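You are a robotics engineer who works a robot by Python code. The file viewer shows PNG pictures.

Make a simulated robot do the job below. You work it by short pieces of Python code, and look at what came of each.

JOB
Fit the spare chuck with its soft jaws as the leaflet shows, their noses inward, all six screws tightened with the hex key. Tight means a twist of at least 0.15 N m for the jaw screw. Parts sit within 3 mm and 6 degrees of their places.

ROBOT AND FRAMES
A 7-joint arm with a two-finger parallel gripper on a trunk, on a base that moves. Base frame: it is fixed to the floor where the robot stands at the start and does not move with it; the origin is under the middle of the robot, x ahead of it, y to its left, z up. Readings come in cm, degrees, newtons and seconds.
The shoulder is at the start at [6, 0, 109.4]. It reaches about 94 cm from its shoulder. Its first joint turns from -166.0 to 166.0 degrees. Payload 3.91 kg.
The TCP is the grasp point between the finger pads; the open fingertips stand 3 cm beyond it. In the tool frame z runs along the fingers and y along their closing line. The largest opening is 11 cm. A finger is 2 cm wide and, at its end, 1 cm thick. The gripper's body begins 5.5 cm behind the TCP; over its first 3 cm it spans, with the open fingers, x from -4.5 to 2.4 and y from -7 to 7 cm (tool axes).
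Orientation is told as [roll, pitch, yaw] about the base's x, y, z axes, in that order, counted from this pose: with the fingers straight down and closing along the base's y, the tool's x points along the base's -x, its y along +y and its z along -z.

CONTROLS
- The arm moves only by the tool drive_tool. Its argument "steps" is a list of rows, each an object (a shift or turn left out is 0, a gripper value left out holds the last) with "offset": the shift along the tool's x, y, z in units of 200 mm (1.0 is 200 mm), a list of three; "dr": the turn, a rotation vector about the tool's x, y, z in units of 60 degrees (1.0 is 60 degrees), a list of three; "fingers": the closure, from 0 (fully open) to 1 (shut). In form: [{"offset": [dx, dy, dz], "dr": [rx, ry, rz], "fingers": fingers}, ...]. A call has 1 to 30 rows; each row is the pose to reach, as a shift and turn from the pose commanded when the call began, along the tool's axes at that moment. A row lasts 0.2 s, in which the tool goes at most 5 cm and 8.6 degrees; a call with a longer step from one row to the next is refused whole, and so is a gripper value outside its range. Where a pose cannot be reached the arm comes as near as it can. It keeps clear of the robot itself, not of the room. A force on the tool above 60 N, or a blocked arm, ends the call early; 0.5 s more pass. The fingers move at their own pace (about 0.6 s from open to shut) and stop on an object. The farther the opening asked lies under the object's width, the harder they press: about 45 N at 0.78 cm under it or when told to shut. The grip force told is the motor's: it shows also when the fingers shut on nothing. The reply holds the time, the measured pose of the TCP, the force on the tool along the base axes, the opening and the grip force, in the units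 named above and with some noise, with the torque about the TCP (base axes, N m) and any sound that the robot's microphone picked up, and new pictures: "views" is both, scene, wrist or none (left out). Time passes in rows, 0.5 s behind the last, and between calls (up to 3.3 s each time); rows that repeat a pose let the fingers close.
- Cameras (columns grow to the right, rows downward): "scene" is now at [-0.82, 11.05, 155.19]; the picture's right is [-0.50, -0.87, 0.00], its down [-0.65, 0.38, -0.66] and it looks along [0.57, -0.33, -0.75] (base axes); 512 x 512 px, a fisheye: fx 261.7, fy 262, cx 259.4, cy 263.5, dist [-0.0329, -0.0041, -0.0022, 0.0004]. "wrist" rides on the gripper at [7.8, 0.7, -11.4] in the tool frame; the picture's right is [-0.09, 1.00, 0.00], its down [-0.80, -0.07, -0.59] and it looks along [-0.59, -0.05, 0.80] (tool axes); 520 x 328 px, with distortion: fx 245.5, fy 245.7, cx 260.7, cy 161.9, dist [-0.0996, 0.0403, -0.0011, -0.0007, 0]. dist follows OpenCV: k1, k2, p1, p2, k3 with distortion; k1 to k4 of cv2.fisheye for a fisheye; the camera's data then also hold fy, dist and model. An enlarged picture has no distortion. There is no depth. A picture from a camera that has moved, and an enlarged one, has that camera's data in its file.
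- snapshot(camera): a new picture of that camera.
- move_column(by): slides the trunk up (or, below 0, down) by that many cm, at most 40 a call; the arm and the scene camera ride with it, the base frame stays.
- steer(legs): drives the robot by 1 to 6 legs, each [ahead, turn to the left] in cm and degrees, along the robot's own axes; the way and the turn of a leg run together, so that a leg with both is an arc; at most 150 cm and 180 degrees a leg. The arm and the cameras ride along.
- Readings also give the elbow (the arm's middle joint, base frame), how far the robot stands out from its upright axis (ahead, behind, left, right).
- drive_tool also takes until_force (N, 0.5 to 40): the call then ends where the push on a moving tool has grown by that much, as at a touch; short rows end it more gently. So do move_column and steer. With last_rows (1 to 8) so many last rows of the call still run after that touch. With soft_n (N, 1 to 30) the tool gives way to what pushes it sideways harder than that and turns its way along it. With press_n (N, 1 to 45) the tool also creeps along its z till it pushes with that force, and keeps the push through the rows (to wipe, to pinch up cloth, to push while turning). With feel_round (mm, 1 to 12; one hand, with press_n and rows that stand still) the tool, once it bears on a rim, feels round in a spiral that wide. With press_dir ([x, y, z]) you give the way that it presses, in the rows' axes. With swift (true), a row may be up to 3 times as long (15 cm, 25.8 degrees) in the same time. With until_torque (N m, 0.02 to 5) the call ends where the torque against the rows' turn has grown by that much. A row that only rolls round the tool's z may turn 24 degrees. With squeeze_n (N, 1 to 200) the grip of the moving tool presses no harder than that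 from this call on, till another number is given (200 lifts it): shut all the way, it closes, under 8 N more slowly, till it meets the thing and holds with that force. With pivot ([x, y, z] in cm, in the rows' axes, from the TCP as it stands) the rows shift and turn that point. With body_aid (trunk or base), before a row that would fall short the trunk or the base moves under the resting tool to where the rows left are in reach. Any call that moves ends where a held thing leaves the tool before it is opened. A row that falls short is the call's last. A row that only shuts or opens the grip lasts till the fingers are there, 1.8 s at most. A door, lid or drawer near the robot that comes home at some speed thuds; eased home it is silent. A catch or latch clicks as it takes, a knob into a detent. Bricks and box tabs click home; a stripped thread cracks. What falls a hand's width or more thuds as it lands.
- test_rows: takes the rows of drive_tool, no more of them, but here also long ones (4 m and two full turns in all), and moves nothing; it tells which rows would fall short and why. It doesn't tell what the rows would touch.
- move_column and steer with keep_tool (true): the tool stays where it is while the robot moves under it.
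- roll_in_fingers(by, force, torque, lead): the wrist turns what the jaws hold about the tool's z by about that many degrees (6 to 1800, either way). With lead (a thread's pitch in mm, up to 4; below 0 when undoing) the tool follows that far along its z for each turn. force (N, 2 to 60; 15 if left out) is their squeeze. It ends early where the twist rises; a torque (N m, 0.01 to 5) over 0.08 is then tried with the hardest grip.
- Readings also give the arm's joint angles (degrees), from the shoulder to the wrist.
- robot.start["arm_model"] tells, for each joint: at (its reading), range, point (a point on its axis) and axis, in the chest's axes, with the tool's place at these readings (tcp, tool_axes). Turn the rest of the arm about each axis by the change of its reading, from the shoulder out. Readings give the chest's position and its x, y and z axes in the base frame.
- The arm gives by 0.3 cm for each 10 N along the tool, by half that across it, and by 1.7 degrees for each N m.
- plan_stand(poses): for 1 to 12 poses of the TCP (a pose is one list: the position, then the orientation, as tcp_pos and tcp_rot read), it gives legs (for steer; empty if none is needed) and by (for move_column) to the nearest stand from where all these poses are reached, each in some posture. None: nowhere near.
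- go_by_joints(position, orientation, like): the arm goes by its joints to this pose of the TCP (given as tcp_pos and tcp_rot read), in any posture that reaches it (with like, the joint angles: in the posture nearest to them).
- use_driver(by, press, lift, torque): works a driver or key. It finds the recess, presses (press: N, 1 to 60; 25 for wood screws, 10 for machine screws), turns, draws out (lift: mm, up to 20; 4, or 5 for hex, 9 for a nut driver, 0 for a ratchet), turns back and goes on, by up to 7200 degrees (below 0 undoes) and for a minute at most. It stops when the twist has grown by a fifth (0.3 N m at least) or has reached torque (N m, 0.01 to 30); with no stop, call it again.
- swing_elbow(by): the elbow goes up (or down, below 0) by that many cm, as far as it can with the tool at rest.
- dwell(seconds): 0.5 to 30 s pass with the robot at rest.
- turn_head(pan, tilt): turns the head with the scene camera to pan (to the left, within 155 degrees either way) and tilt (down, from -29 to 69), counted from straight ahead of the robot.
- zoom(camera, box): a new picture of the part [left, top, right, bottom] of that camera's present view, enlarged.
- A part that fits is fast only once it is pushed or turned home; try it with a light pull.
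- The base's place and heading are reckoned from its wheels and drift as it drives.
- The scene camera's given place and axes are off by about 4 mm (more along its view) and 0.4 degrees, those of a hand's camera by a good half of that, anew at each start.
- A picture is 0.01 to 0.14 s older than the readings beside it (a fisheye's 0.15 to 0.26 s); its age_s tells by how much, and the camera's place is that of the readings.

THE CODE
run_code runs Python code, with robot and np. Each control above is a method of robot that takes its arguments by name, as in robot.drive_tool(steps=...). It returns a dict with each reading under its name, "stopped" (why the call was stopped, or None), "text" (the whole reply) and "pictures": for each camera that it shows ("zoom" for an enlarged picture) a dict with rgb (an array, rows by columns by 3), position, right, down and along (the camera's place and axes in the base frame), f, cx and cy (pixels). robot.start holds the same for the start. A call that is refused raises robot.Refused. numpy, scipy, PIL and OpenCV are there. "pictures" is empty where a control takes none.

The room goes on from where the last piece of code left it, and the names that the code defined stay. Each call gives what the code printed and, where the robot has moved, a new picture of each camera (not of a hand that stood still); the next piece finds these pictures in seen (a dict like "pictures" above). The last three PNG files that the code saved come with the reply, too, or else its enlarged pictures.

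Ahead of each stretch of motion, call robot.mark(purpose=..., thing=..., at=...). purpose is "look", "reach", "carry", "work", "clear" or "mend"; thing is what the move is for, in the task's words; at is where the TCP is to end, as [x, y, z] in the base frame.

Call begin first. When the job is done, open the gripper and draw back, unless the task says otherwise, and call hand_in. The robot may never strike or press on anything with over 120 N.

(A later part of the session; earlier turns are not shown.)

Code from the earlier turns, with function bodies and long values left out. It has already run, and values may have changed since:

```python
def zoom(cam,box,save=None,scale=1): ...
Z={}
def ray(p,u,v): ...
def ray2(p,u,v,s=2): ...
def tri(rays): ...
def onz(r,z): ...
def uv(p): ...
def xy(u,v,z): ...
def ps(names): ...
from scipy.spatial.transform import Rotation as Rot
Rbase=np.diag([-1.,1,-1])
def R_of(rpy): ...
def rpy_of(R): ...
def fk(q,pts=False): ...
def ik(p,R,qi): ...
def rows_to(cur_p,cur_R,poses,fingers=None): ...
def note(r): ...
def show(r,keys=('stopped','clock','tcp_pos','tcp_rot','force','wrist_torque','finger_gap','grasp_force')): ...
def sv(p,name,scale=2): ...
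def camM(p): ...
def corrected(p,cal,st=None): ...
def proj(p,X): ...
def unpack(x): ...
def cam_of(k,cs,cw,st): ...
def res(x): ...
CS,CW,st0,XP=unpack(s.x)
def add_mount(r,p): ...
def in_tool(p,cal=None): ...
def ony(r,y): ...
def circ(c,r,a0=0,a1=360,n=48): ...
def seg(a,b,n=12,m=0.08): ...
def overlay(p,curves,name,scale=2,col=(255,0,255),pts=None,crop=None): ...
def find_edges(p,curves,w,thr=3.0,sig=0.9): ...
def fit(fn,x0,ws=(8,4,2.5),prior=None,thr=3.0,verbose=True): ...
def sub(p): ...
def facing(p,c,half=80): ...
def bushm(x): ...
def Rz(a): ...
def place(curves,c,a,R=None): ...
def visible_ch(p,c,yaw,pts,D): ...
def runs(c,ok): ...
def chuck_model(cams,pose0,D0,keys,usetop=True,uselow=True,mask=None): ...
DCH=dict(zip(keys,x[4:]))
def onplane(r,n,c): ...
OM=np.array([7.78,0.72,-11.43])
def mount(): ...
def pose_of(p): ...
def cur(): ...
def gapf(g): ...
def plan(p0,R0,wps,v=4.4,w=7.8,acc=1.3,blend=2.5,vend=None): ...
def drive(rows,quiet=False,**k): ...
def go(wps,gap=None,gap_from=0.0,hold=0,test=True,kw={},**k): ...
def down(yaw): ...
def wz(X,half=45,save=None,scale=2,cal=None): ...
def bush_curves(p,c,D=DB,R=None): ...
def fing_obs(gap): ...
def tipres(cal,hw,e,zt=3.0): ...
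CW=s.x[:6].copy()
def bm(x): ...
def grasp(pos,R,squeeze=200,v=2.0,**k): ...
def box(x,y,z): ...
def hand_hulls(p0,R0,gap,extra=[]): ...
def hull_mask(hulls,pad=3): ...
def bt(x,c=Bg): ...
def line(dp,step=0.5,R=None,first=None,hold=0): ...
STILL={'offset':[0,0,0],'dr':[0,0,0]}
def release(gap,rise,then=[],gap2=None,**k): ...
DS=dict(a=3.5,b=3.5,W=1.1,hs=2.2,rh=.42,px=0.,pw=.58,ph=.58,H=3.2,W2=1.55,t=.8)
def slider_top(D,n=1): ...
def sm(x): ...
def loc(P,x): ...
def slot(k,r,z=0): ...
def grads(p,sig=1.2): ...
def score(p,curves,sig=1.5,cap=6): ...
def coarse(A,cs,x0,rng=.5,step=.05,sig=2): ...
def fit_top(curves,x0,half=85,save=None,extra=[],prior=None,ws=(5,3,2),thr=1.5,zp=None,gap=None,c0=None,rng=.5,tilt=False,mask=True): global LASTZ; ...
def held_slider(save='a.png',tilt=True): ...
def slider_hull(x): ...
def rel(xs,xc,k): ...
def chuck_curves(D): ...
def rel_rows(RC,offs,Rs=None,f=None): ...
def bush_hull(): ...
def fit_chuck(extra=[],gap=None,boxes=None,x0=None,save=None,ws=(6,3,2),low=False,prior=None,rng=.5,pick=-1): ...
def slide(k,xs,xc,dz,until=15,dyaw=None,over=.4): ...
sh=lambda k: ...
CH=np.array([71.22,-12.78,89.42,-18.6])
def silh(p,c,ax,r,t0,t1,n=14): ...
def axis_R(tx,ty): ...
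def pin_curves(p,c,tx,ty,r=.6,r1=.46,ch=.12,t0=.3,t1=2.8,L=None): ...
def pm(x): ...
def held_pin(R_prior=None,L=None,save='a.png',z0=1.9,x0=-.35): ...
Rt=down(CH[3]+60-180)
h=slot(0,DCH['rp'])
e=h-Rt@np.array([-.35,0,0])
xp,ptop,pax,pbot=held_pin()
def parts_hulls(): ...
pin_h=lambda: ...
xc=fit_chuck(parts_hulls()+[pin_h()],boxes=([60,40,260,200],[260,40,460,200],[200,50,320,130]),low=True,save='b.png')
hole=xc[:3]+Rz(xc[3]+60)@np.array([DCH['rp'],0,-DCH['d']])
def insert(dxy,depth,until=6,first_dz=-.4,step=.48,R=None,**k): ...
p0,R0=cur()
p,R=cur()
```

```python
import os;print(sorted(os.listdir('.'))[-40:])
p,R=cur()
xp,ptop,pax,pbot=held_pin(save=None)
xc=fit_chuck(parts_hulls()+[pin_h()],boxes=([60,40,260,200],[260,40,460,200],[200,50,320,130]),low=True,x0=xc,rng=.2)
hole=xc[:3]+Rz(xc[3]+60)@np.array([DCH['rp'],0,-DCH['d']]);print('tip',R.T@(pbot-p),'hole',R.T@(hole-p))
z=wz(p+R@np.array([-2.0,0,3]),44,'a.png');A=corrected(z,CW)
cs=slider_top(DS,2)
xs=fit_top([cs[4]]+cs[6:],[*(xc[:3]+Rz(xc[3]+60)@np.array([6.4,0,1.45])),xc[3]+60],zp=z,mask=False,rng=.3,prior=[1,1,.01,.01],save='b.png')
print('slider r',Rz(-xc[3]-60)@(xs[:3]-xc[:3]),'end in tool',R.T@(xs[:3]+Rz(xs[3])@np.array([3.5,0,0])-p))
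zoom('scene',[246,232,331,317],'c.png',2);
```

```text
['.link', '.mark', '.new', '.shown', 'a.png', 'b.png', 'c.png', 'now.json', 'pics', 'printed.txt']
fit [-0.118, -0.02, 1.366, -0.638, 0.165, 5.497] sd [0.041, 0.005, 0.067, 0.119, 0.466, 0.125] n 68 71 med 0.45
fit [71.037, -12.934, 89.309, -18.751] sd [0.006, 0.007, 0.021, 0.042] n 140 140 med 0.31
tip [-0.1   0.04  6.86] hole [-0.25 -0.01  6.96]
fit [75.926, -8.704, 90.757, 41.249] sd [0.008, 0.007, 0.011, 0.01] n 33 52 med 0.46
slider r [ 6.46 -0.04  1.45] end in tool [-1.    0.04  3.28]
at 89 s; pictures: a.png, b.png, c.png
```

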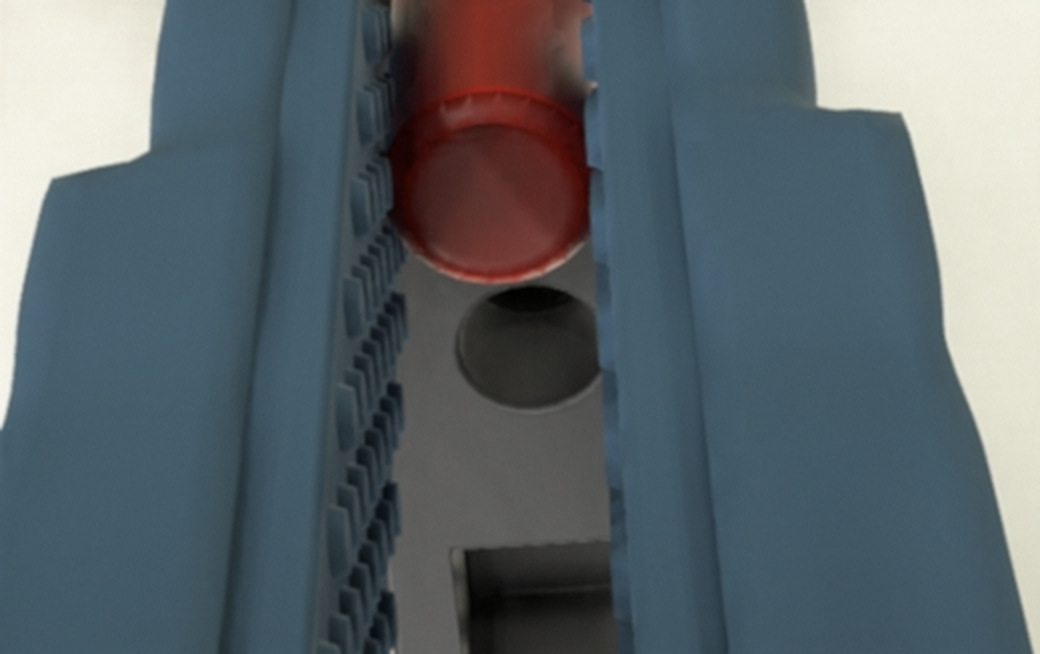

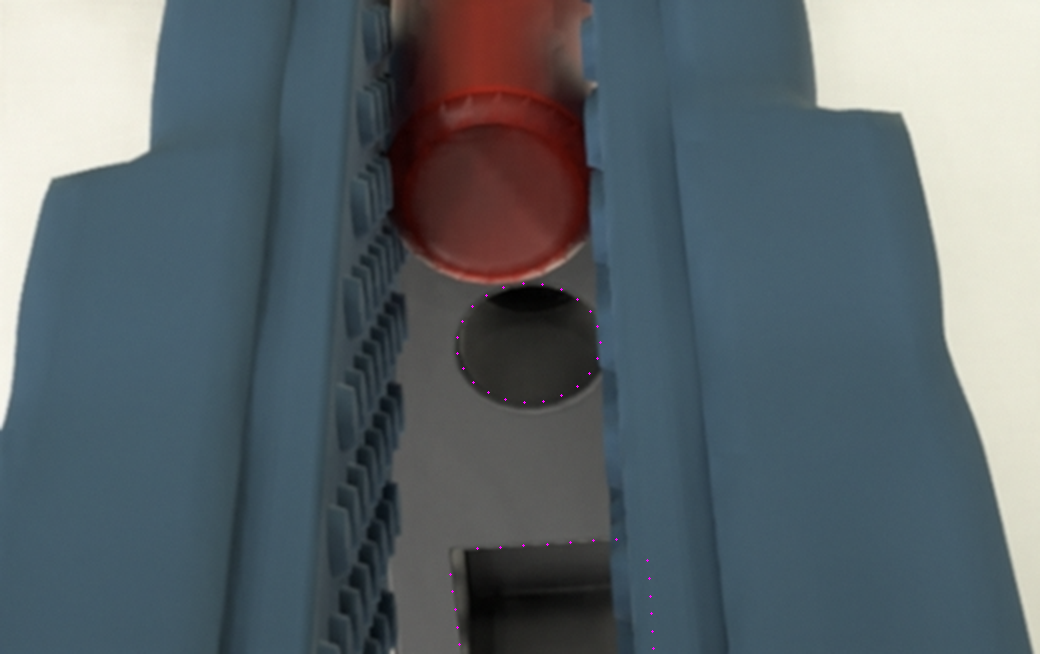

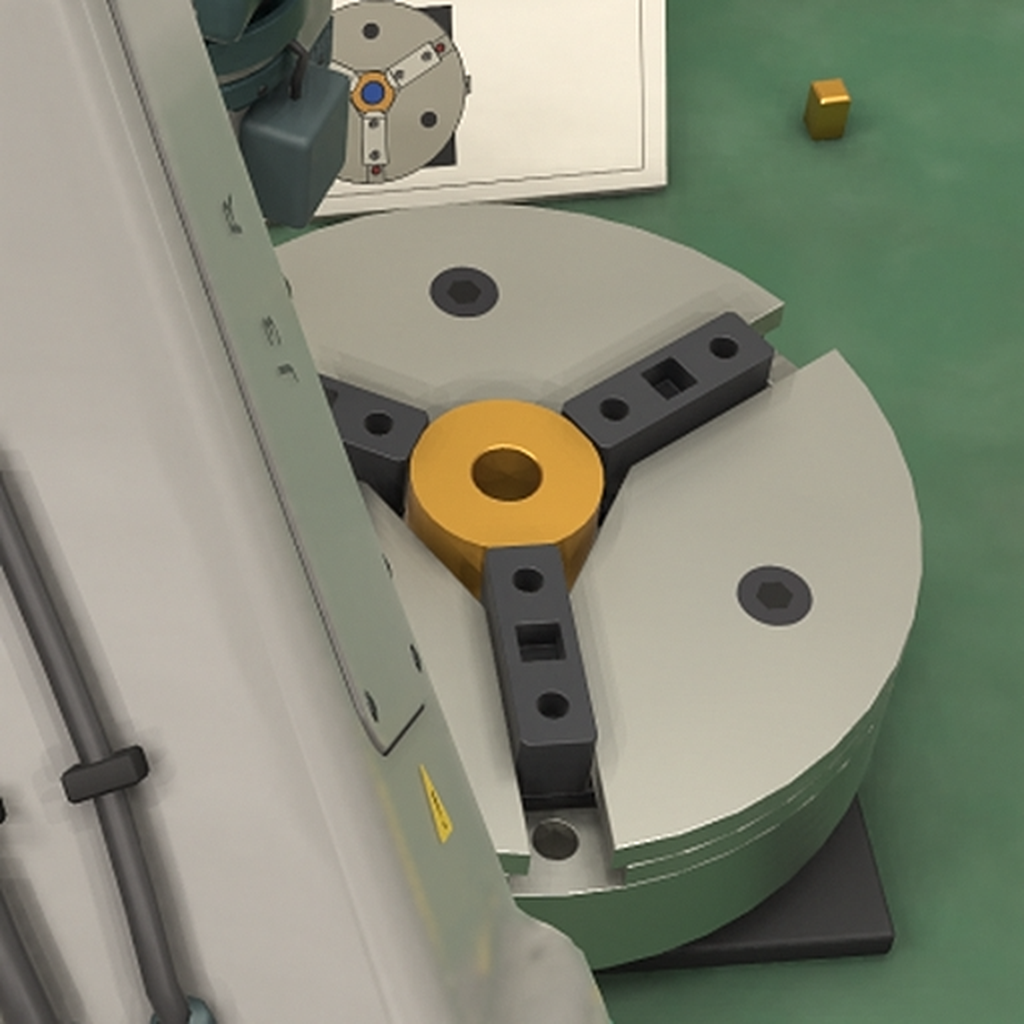

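```python
robot.mark(purpose='mend',thing='red stop pin 1',at=[79.5,-5.5,92.5])
p0,R0=cur();tip=p0+R0@np.array([-.2,0,6.9])
Rr=Rot.from_rotvec(R0[:,1]*np.radians(-3)).as_matrix();R1=Rr@R0;p1=tip+Rr@(p0-tip)
up=np.array([0,0,.5])
poses=[(p0+up,R0),(p1+up,R1),(p1+up,R1)]+[(p1+up-[0,0,.4*(i+1)],R1) for i in range(6)]
r=drive(rows_to(p0,R0,poses),until_force=7)
p,R=cur();print(p-p0,p,rpy_of(R));wz(p+R@np.array([0,0,4]),60,'a.png');
```

```text
t 91.3 p [79.75, -5.55, 92.69] [0.0, -2.8, -138.6] F [0.3, -0.7, 1.6] T [-0.01, 0.02, 0.01] gap 1.05 44.7 q [-0.4, 48.7, -31.7, 102.2, 33.7, 40.4, 96.3] ["joints allow a turn about the tool's z of: [100.0, -340.0]", "stopped in row 8: the force on the tool changed by as much as was asked; the commanded pose now lies on the row's line, as far along as the tool got"]
[ 0.32  0.3  -1.19] [79.59 -5.41 92.85] [  -0.04   -2.82 -138.49]
at 91 s; pictures: scene, wrist, a.png
```

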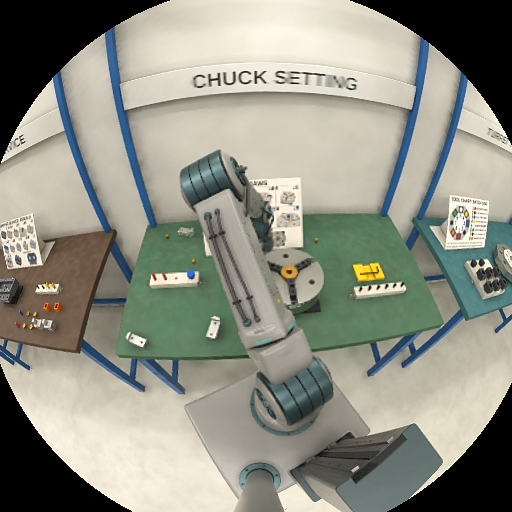

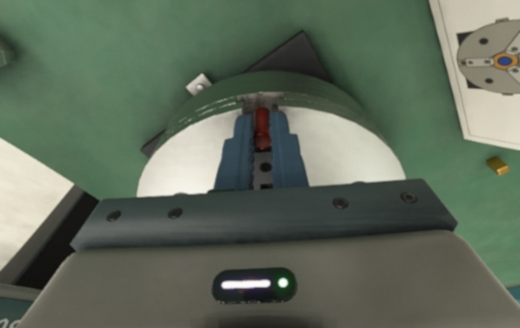

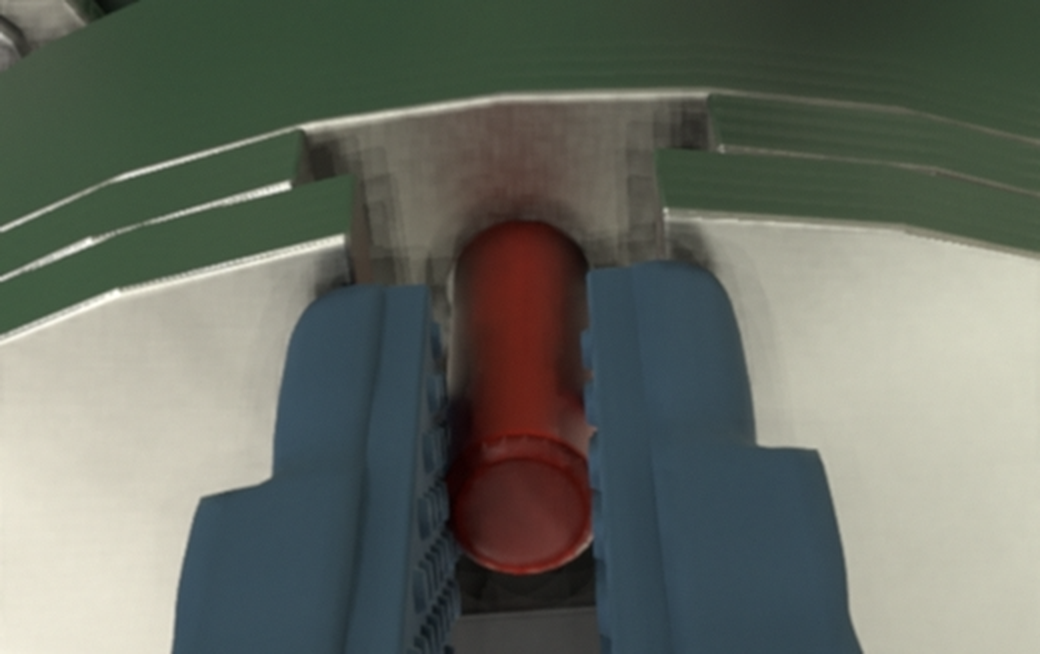

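```python
P2=XP['p2']+[0,-.15,0.06]
Rt=down(-100);XO=.6
robot.mark(purpose='reach',thing='red stop pin 2',at=[P2[0],P2[1],87.6])
r=release(2.8,4.5,[((P2[0]-3,P2[1]-8,95),down(-105)),(P2+[0,0,4.6]-Rt@np.array([XO,0,0]),Rt)],blend=4)
p,R=cur();print(p,rpy_of(R))
def find_pin(c,save='a.png'):
    z=wz(np.array(c)-[0,0,1.2],50);A=corrected(z,CW);c=np.array(c,float)
    cs=[circ((0,0,0),.44,n=30),circ((0,0,-.15),.592,n=40),circ((0,0,-3.4),.724,*facing(A,c,90))]
    c=coarse(A,cs,[*c,0],.5)[:3]
    def pm(x): return [(A,pin_curves(A,x[:3],0,0,.592,.44,.15)+[circ((x[0],x[1],x[2]-3.4),.724,*facing(A,c,100))])]
    x=fit(pm,c,ws=(5,3,2),thr=1.5,prior=[1,1,.1]);overlay(*pm(x)[0],save);return x
XPIN=find_pin(P2)
Z['s9_chuck']=zoom('scene',[246,232,331,317],'b.png',2)
```

```text
t 94.9 p [92.85, 29.22, 90.04] [-0.4, -0.3, -100.1] F [-0.5, 0.6, -0.6] T [0.01, 0.02, -0.04] gap 2.85 0.0 q [-22.3, 65.4, -23.0, 64.8, 25.7, 54.9, 103.9] ["joints allow a turn about the tool's z of: [80.0, -320.0]"]
[92.85 29.27 89.97] [  -0.32   -0.28 -100.17]
fit [93.015, 29.804, 85.369] sd [0.005, 0.013, 0.035] n 130 130 med 0.49
at 95 s; pictures: scene, wrist, a.png, b.png
```

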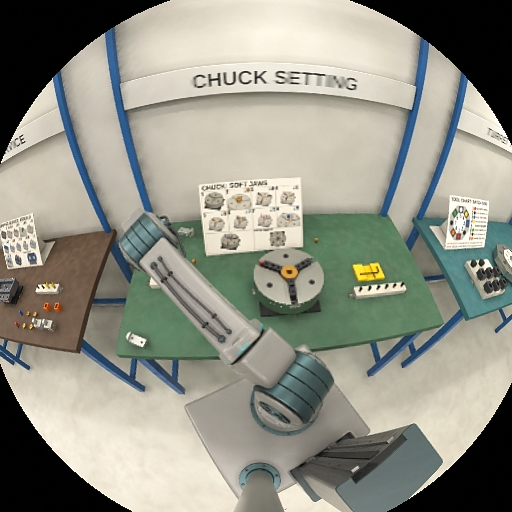

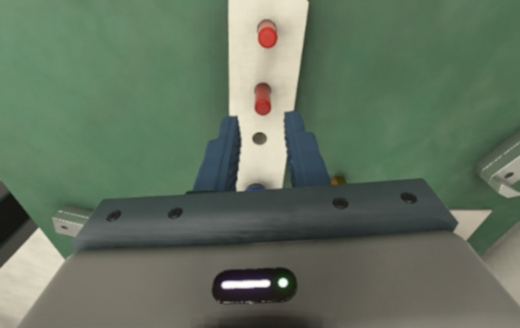

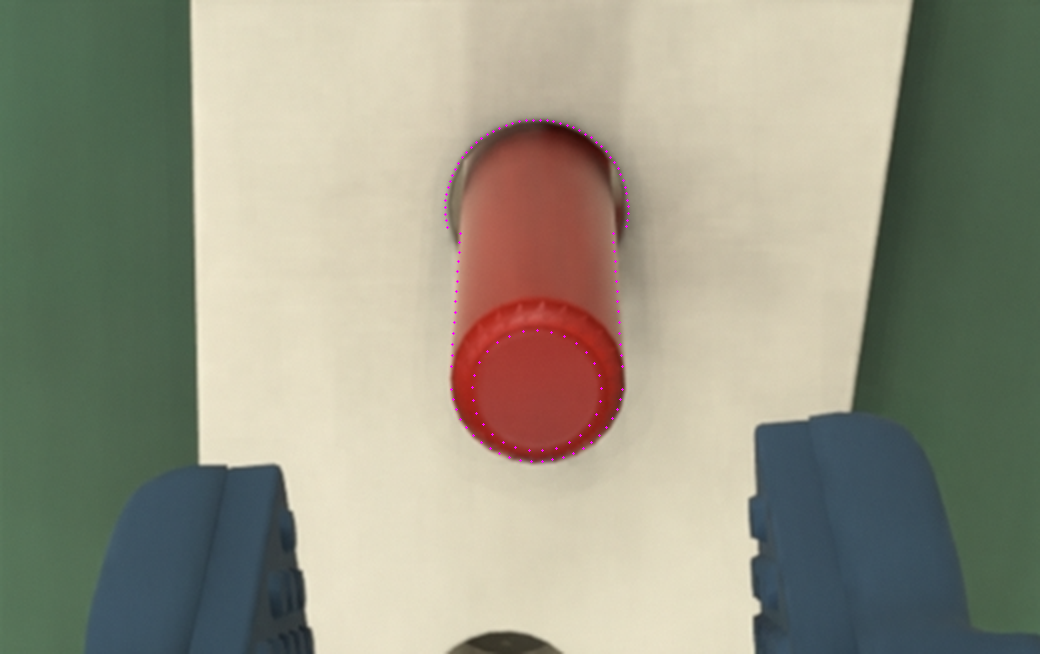

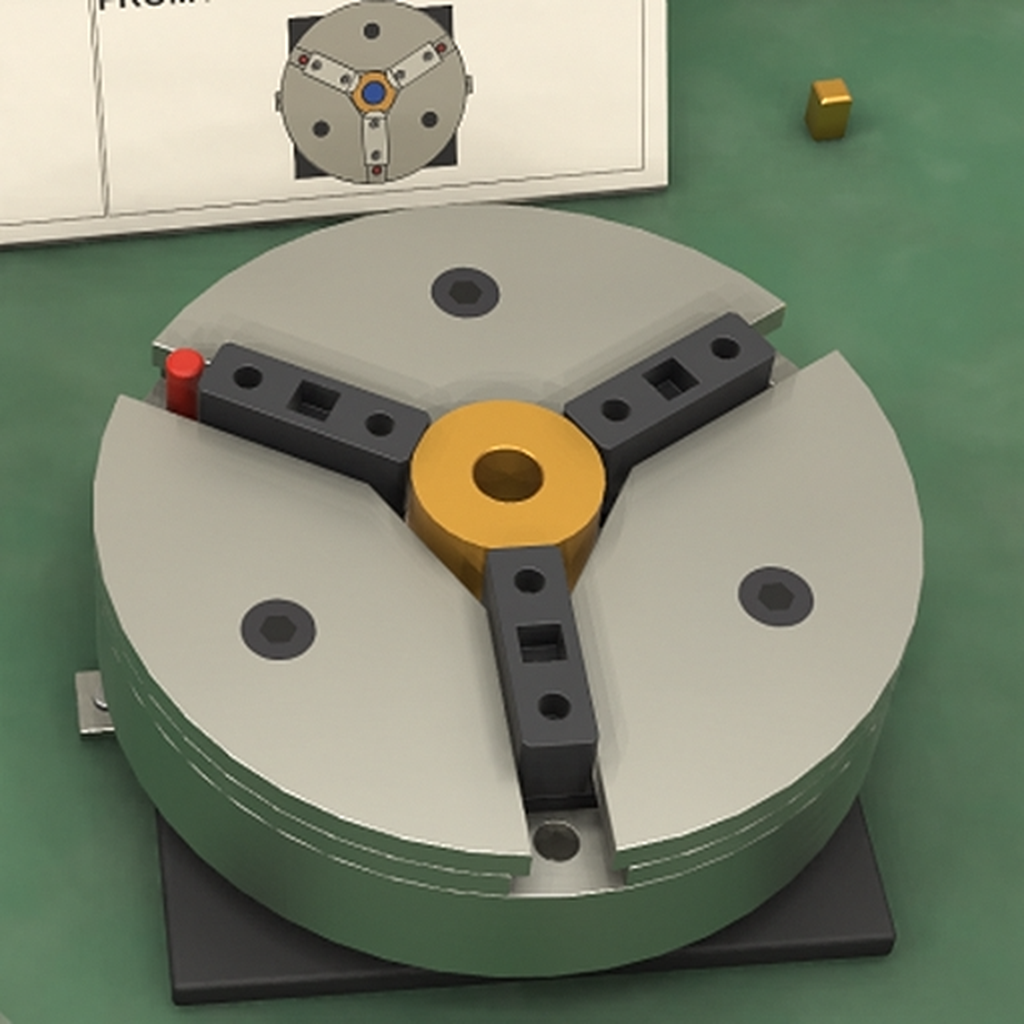

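```python
XO=.55
r=grasp(XPIN+[0,0,2.2]-Rt@np.array([XO,0,0]),Rt)
p,R=cur();PG=(p,R);print(p,rpy_of(R),'pin in tool',R.T@(XPIN-p))
def pin_over(k,Rt,xo,via):
    h=slot(k,DCH['rp']);e=h-Rt@np.array([xo,0,0]);e[2]=98.4
    p,R=cur()
    r=go([(p+[0,0,5],R)]+via(p,e)+[(e,Rt)],blend=2.5)
    p,R=cur();print(p,rpy_of(R))
if .9<r['finger_gap']<1.25:
    Rt=down(CH[3]-60)
    robot.mark(purpose='carry',thing='red stop pin 2',at=slot(2,11.3,3.5).tolist())
    pin_over(2,Rt,XO,lambda p,e:[(p+[-3,-7,12],down(-97)),(e+[1.5,4,1.5],Rt)])
    xp,ptop,pax,pbot=held_pin(z0=2.1,x0=XO)
    xc=fit_chuck(parts_hulls()+[pin_h()],boxes=([60,0,260,160],[260,0,460,160]),save='b.png')
    hole=xc[:3]+Rz(xc[3]-60)@np.array([DCH['rp'],0,-DCH['d']]);print(pbot,hole,pax)
```

```text
t 96.4 p [92.94, 29.12, 87.51] [0.2, 0.2, -99.8] F [-0.3, 0.1, 1.1] T [0.03, 0.0, 0.02] gap 1.03 44.4 q [-21.9, 67.6, -22.2, 64.6, 26.3, 52.1, 103.1] ['mean force: [0.22, 0.07, -0.35]', "joints allow a turn about the tool's z of: [80.0, -320.0]"]
[92.88 29.22 87.63] [  0.26   0.18 -99.67] pin in tool [0.59 0.02 2.27]
t 100.7 p [73.14, -23.89, 98.27] [0.1, 0.2, -78.7] F [0.3, -0.3, 0.1] T [0.02, -0.01, 0.02] gap 1.03 44.7 q [30.8, 42.1, -19.7, 96.8, 19.0, 44.4, 26.2] ["joints allow a turn about the tool's z of: [180.0, -260.0]"]
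[ 73.35 -23.97  98.24] [  0.    -0.04 -78.6 ]
fit [0.78, -0.004, 1.694, -0.019, -1.813, 5.676] sd [0.02, 0.004, 0.038, 0.062, 0.313, 0.092] n 79 82 med 0.26
fit [71.224, -12.981, 89.407, -18.592] sd [0.005, 0.006, 0.011, 0.036] n 140 143 med 0.18
[ 73.23 -23.38  90.87] [ 73.35 -23.5   87.18] [ 0.01 -0.03 -1.  ]
at 101 s; pictures: scene, wrist, a.png, b.png
```

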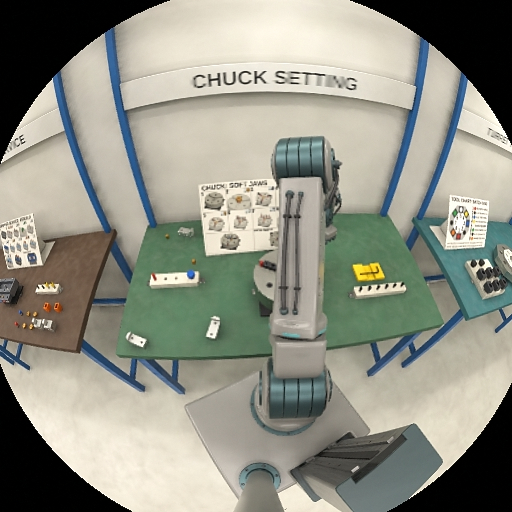

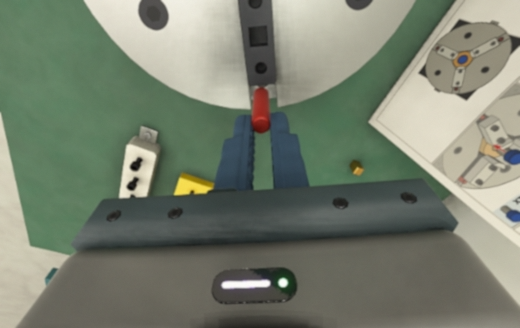

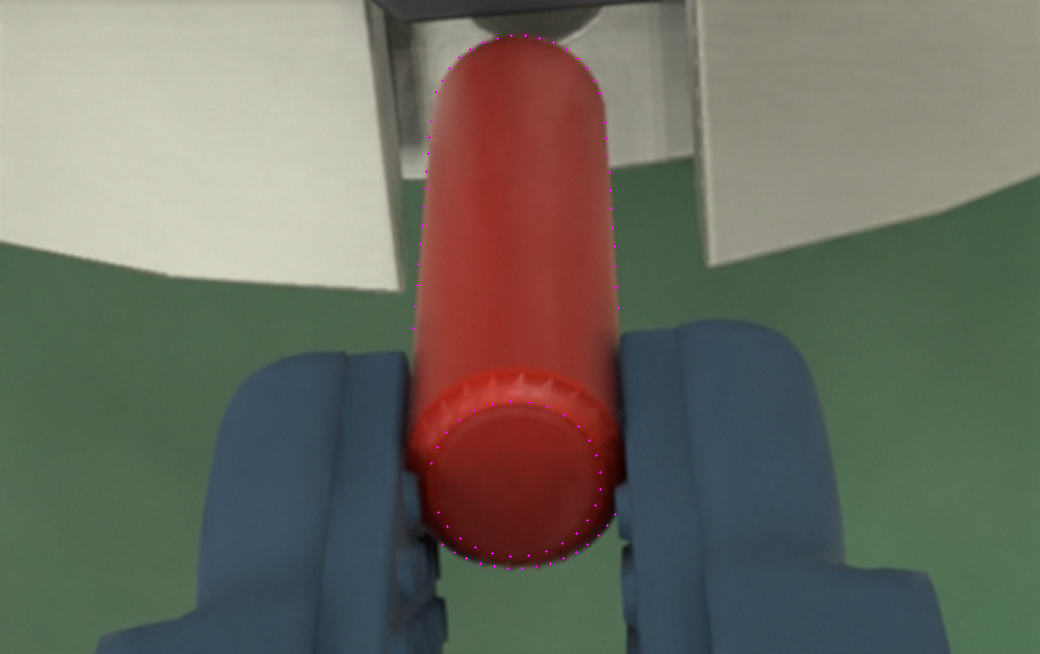

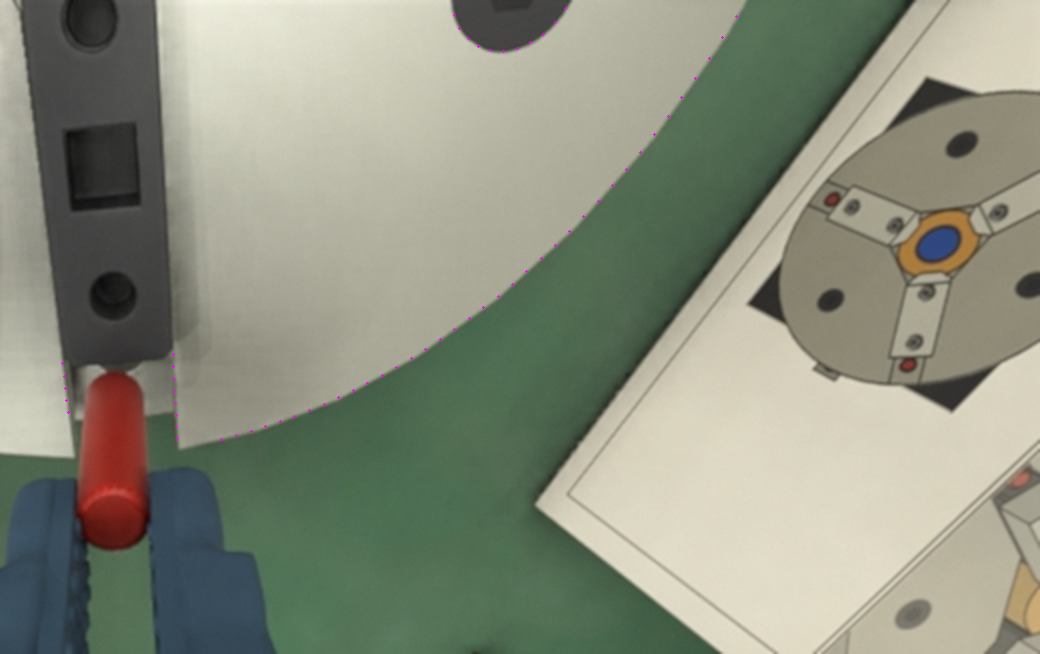

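```python
r=insert((.12,-.10),5.7,until=7)
p,R=cur();wz(p+R@np.array([0,0,4]),60,'a.png');
```

```text
t 104.1 p [73.41, -23.97, 92.68] [0.1, 0.0, -78.7] F [0.1, 0.3, 0.9] T [-0.03, 0.03, 0.03] gap 1.03 44.8 q [32.3, 47.9, -17.6, 96.5, 21.0, 38.9, 24.7] ["joints allow a turn about the tool's z of: [180.0, -260.0]", "stopped in row 13: the force on the tool changed by as much as was asked; the commanded pose now lies on the row's line, as far along as the tool got"]
went [ 0.17 -0.04 -5.47] at [ 73.53 -24.    92.76] [  0.06  -0.18 -78.63]
at 104 s; pictures: scene, wrist, a.png
```

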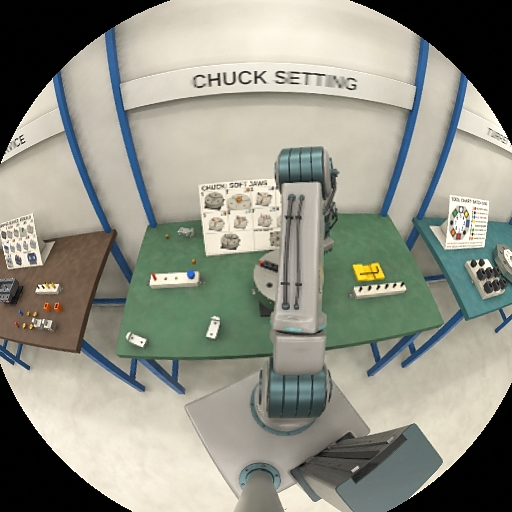

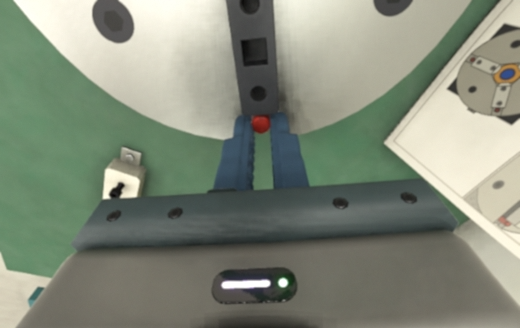

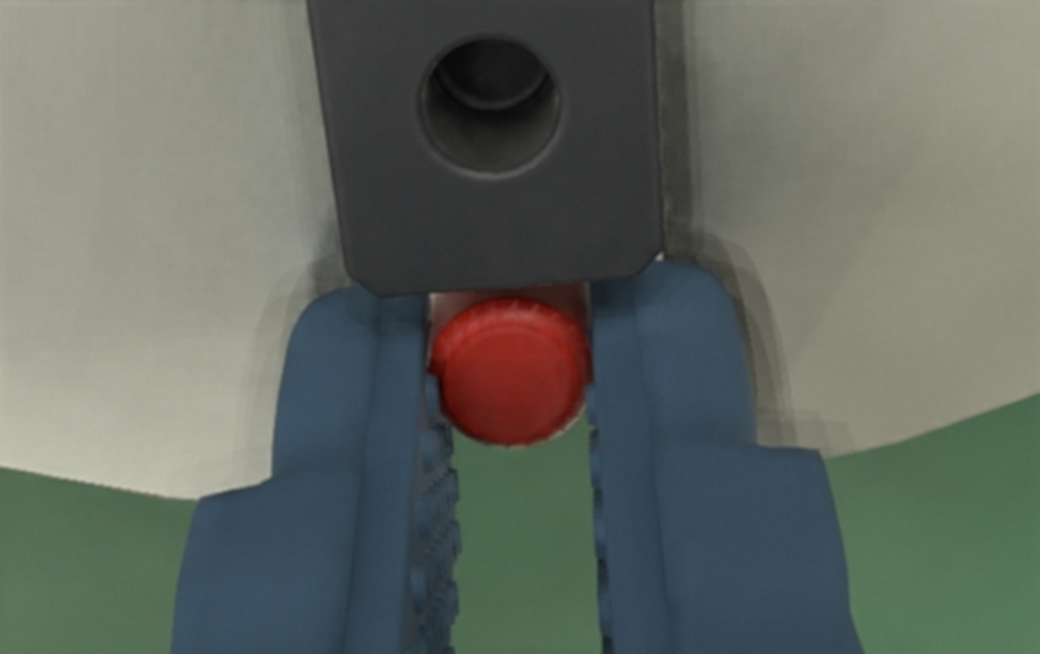

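```python
P1=XP['p1']+[0.1,-.15,0.1]
Rt=down(-25);XO=-.55
robot.mark(purpose='reach',thing='red stop pin 3',at=[P1[0],P1[1],87.6])
r=release(2.8,5,[((P1[0]-5,P1[1]-10,96),down(-32)),(P1+[0,0,4.6]-Rt@np.array([XO,0,0]),Rt)],blend=4)
p,R=cur();print(p,rpy_of(R))
XPIN=find_pin(P1)
Z['s10_chuck']=zoom('scene',[246,232,331,317],'b.png',2)
```

```text
t 109.1 p [93.85, 34.37, 90.18] [0.0, 0.3, -25.0] F [0.3, -0.2, 0.8] T [0.02, -0.02, -0.01] gap 2.85 0.0 q [-17.6, 68.1, -7.1, 54.3, 8.0, 58.2, 42.8] ["joints allow a turn about the tool's z of: [140.0, -240.0]"]
[93.99 34.44 90.29] [ -0.15   0.15 -24.99]
fit [94.716, 34.145, 85.607] sd [0.01, 0.005, 0.023] n 120 130 med 0.18
at 109 s; pictures: scene, wrist, a.png, b.png
```

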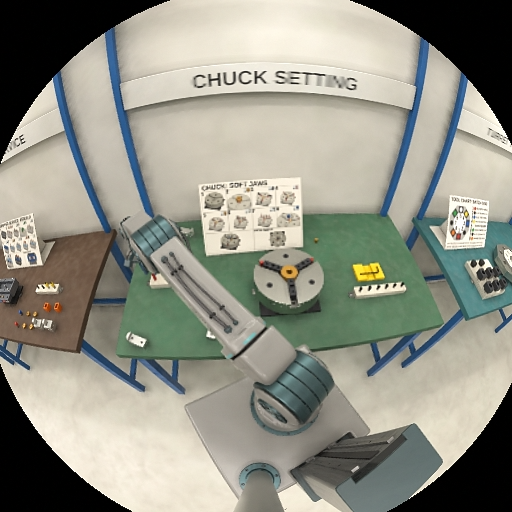

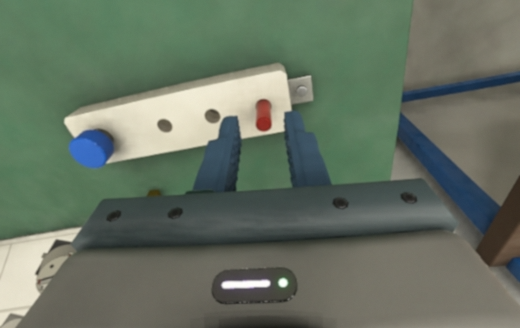

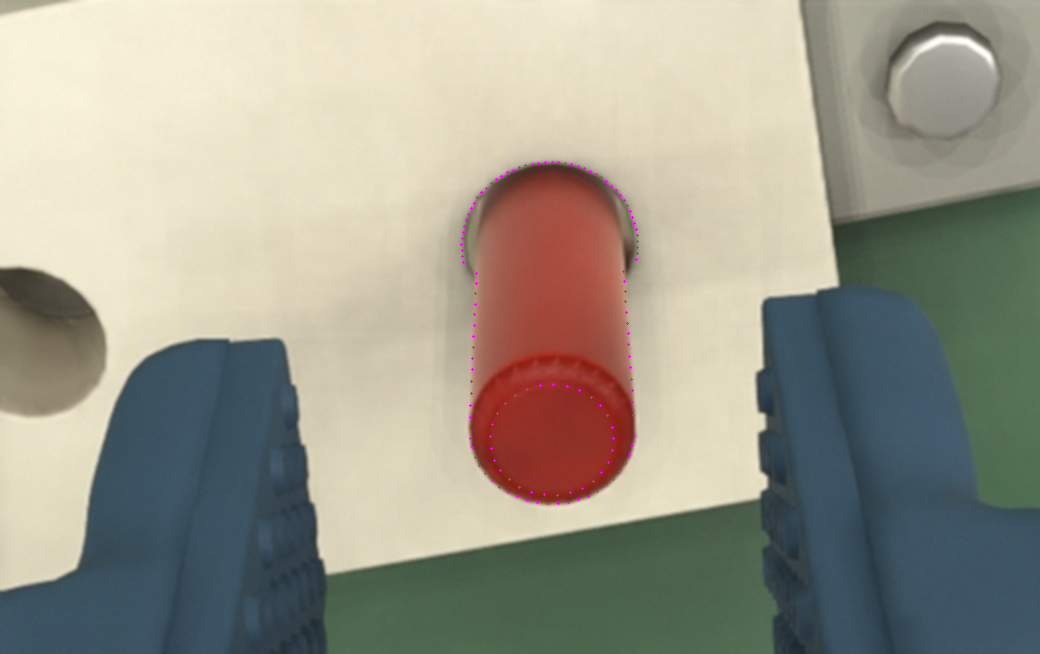

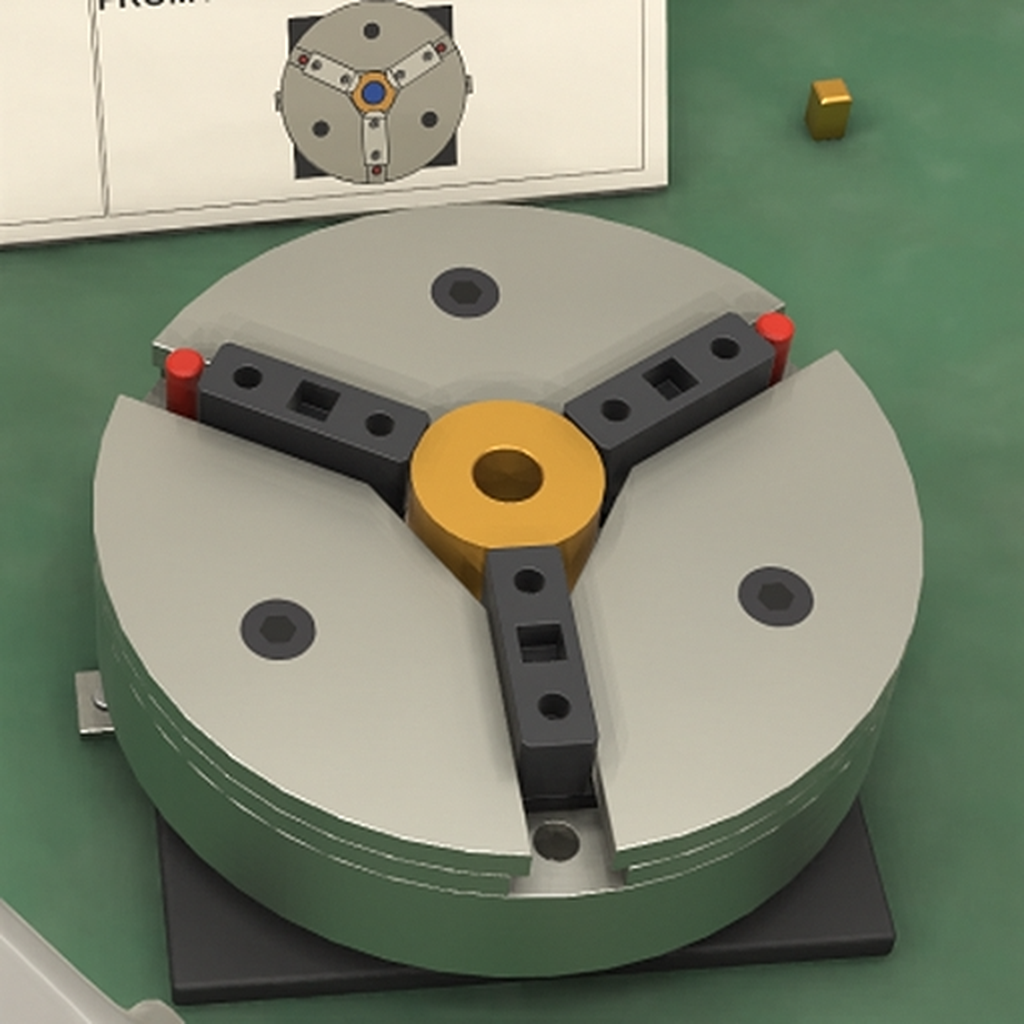

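```python
p,R=cur();o=p+R@OM;XPIN=onz((o,XPIN-o),85.52)
r=grasp(XPIN+[0,0,2.2]-Rt@np.array([XO-.03,0,0]),Rt)
p,R=cur();PG=(p,R);print(p,rpy_of(R),'pin in tool',R.T@(XPIN-p))
def held_pin2(z0,x0,save='a.png'):
    p,R=cur();z=wz(p+R@np.array([x0,0,4]),45);A=corrected(z,CW)
    mk=hull_mask([h@R.T+p for sg in(-1,1) for h in [box((-1.0,1.0),(sg*.53,sg*1.6),(-3,3.03))]],pad=1)
    def cv_(x):
        cc=p+R@np.array([x[0],x[1],z0]);ax=Rot.from_rotvec(R@np.radians([x[2],x[3],0])).apply(R[:,2]);tx,ty=np.degrees([ax[1],-ax[0]])
        return pin_curves(A,cc,tx,ty,x[4],x[4]-.15,.15,1.2,4.9,5.2),cc,ax
    xi=np.array([x0,-.02,0,0,.61]);sel=[(i,a,b) for i,k in enumerate(cv_(xi)[0]) for a,b in runs(k,mk(A,k))]
    fn=lambda x:(lambda al:[(A,[al[i][a:b] for i,a,b in sel])])(cv_(x)[0])
    x=fit(fn,xi,ws=(16,8,3,2),thr=1.2)
    if save: overlay(*fn(x)[0],save)
    _,cc,ax=cv_(x);return x,cc,ax,cc+ax*5.2
if .9<r['finger_gap']<1.25:
    Rt=down(CH[3])
    robot.mark(purpose='carry',thing='red stop pin 3',at=slot(1,11.3,3.4).tolist())
    pin_over(1,Rt,XO,lambda p,e:[(p+[-5,-5,11],down(-24)),(e+[1.5,5,1.],Rt)])
    xp,ptop,pax,pbot=held_pin2(2.2,XO)
    xc=fit_chuck(parts_hulls()+[pin_h()],boxes=([60,40,260,200],[260,40,460,200],[200,50,320,130]),low=True,save='b.png')
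    hole=xc[:3]+Rz(xc[3]+180)@np.array([DCH['rp'],0,-DCH['d']]);print(pbot,hole,pax)
```

```text
t 110.7 p [94.15, 34.19, 87.58] [0.5, -0.2, -25.1] F [-0.5, -0.7, 0.0] T [-0.02, 0.01, 0.01] gap 1.09 44.9 q [-17.4, 70.4, -6.9, 54.0, 8.2, 55.5, 42.6] ['mean force: [0.19, 0.12, -0.07]', "joints allow a turn about the tool's z of: [140.0, -240.0]"]
[94.23 34.21 87.63] [  0.41  -0.25 -25.12] pin in tool [-0.51  0.13  2.11]
t 114.7 p [60.43, -9.18, 98.28] [0.1, 0.6, -18.7] F [-0.1, 0.1, 0.0] T [-0.01, 0.01, 0.01] gap 1.09 45.0 q [31.9, 21.9, -7.5, 134.3, 6.5, 24.6, -19.0] ["joints allow a turn about the tool's z of: [250.0, -220.0]"]
[60.57 -9.19 98.56] [  0.02   0.34 -18.69]
fit [-0.54, -0.051, -2.053, -0.489, 0.715] sd [0.004, 0.005, 0.1, 0.089, 0.003] n 60 71 med 0.7
fit [71.439, -12.928, 89.58, -18.609] sd [0.005, 0.006, 0.016, 0.037] n 264 264 med 0.4
[61.12 -9.23 91.16] [61.27 -9.5  87.35] [ 0.01  0.03 -1.  ]
at 115 s; pictures: scene, wrist, a.png, b.png
```

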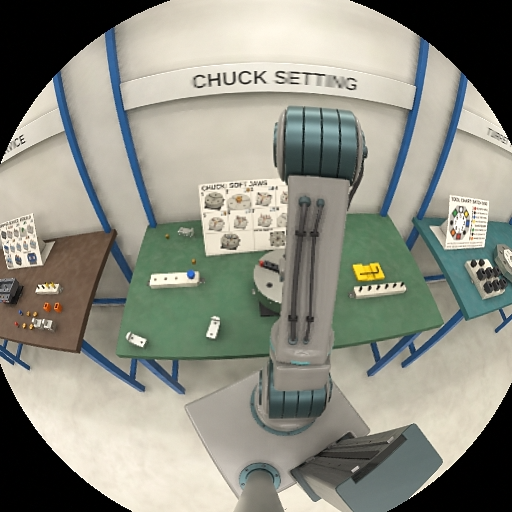

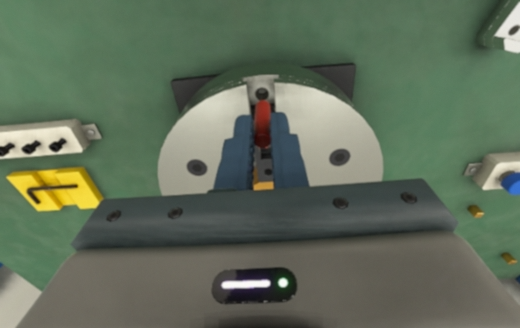

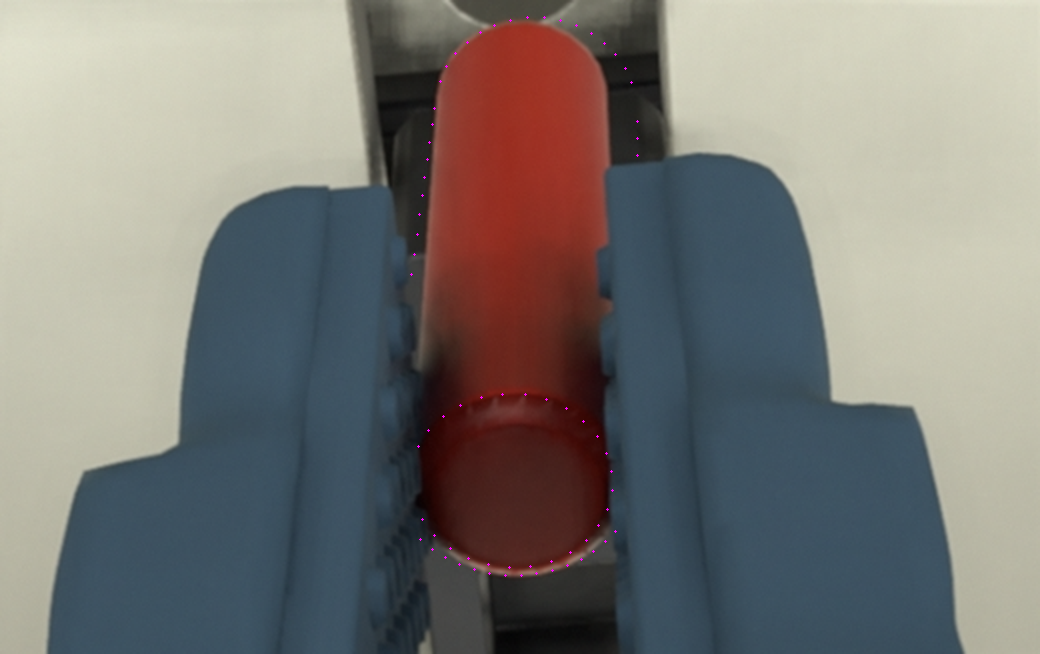

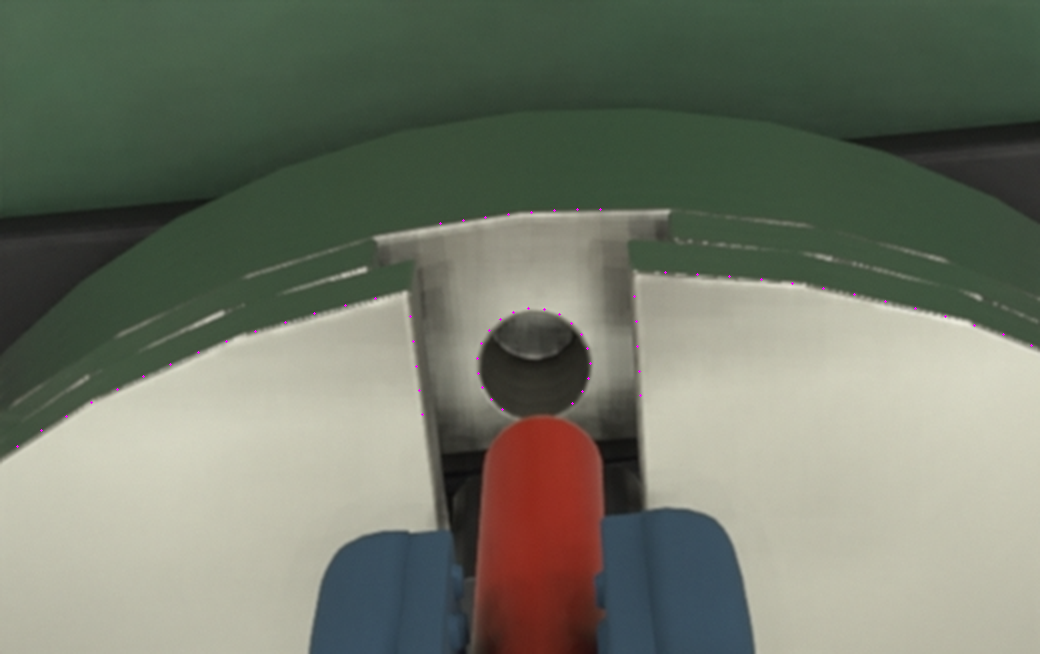

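```python
z=wz(cur()[0]+cur()[1]@np.array([XO,0,4]),45);A=corrected(z,CW);p,R=cur()
At=in_tool(z)
for zz in (2.05,2.15,2.25): print('top',onz(ray2(At,517,496),zz))
# tip: end of the silhouette and its middle
for zz in (7.05,7.2,7.35):
    a=onz(ray2(At,523,20),zz);print('tip',a-[.6,0,0], (onz(ray2(At,438,100),zz)+onz(ray2(At,608,100),zz))/2)
print('hole',R.T@(hole-p),'top hole',R.T@(hole+[0,0,3.8]-p))
```

```text
top [-0.54 -0.02  2.05]
top [-0.6  -0.03  2.15]
top [-0.66 -0.03  2.25]
tip [-0.4   0.1   7.05] [-0.38  0.05  7.05]
tip [-0.46  0.1   7.2 ] [-0.45  0.05  7.2 ]
tip [-0.52  0.1   7.35] [-0.51  0.05  7.35]
hole [-0.84 -0.08 11.21] top hole [-0.81 -0.08  7.41]
at 115 s; pictures: 440_zoom.png
```

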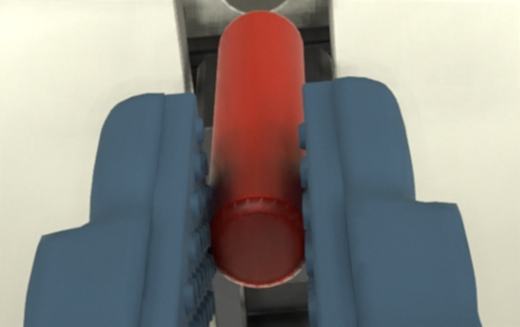

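```python
d=R@np.array([-.35,-.13,0])
r=insert(d[:2],6.1,until=7)
p,R=cur();wz(p+R@np.array([0,0,4]),60,'a.png');
```

```text
t 118.1 p [60.72, -9.43, 92.7] [0.0, 0.1, -18.7] F [-0.3, 0.5, 0.3] T [0.0, 0.04, 0.03] gap 1.09 44.9 q [34.7, 31.1, -4.5, 134.0, 8.7, 15.3, -21.1] ["joints allow a turn about the tool's z of: [250.0, -220.0]", "stopped in row 13: the force on the tool changed by as much as was asked; the commanded pose now lies on the row's line, as far along as the tool got"]
went [ 0.31 -0.25 -5.78] at [60.87 -9.44 92.78] [ -0.15   0.06 -18.79]
at 118 s; pictures: scene, wrist, a.png
```

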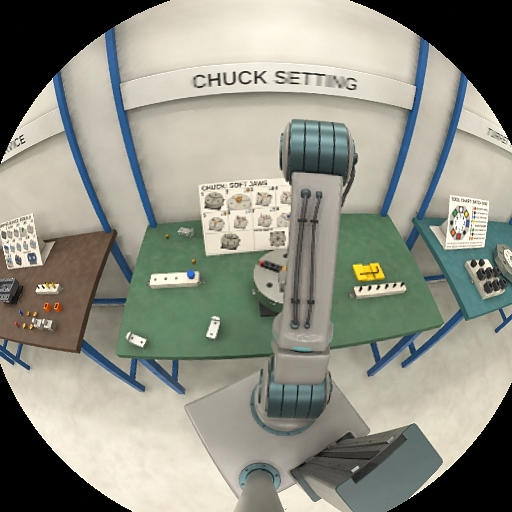

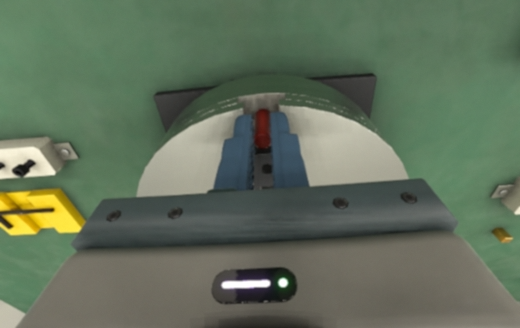

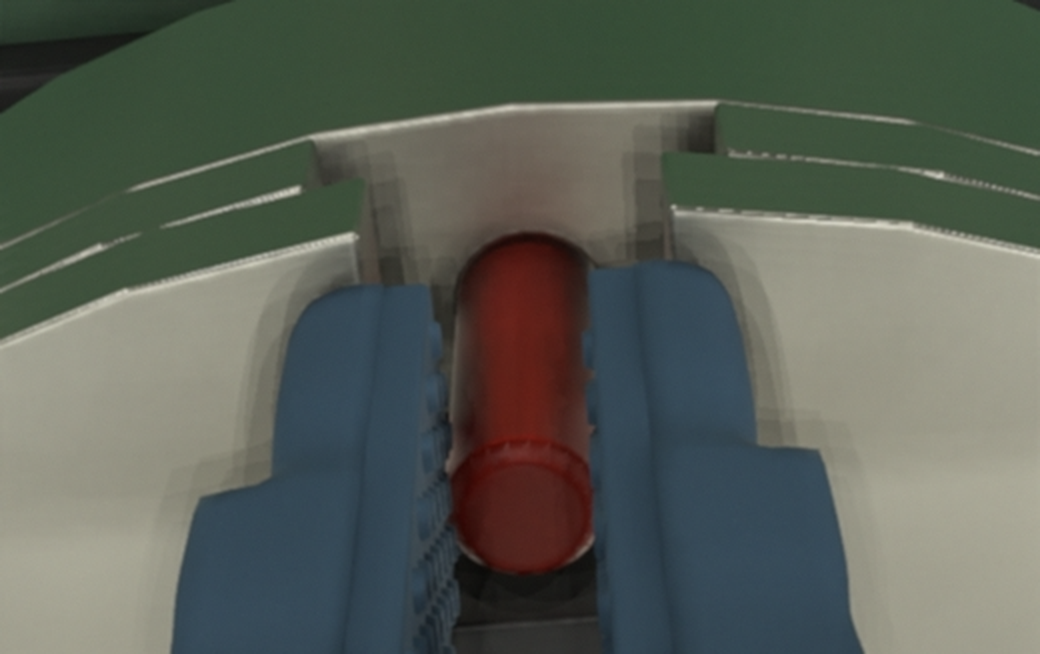

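```python
K2=XP['key2']+[0.15,0,0.05]
Rt=down(-20)
robot.mark(purpose='reach',thing='brass key 1',at=[K2[0],K2[1],84.1])
r=release(2.8,5,[((K2[0]-7,K2[1]-1,96),Rt),(K2+[0,0,5.0],Rt)],blend=4)
p,R=cur();print(p,rpy_of(R))
Z['key2']=wz(K2-[0,0,.6],44,'a.png')
Z['s11_chuck']=zoom('scene',[246,232,331,317],'b.png',2)
```

```text
t 122.1 p [98.38, 16.83, 86.66] [-0.1, 0.2, -19.8] F [0.4, -0.6, 0.0] T [0.04, 0.01, 0.02] gap 2.87 0.1 q [-2.5, 71.8, -7.5, 53.0, 8.8, 55.8, 22.1] ["joints allow a turn about the tool's z of: [170.0, -220.0]"]
[98.28 16.8  86.57] [ -0.09   0.19 -19.87]
at 122 s; pictures: scene, wrist, a.png, b.png
```

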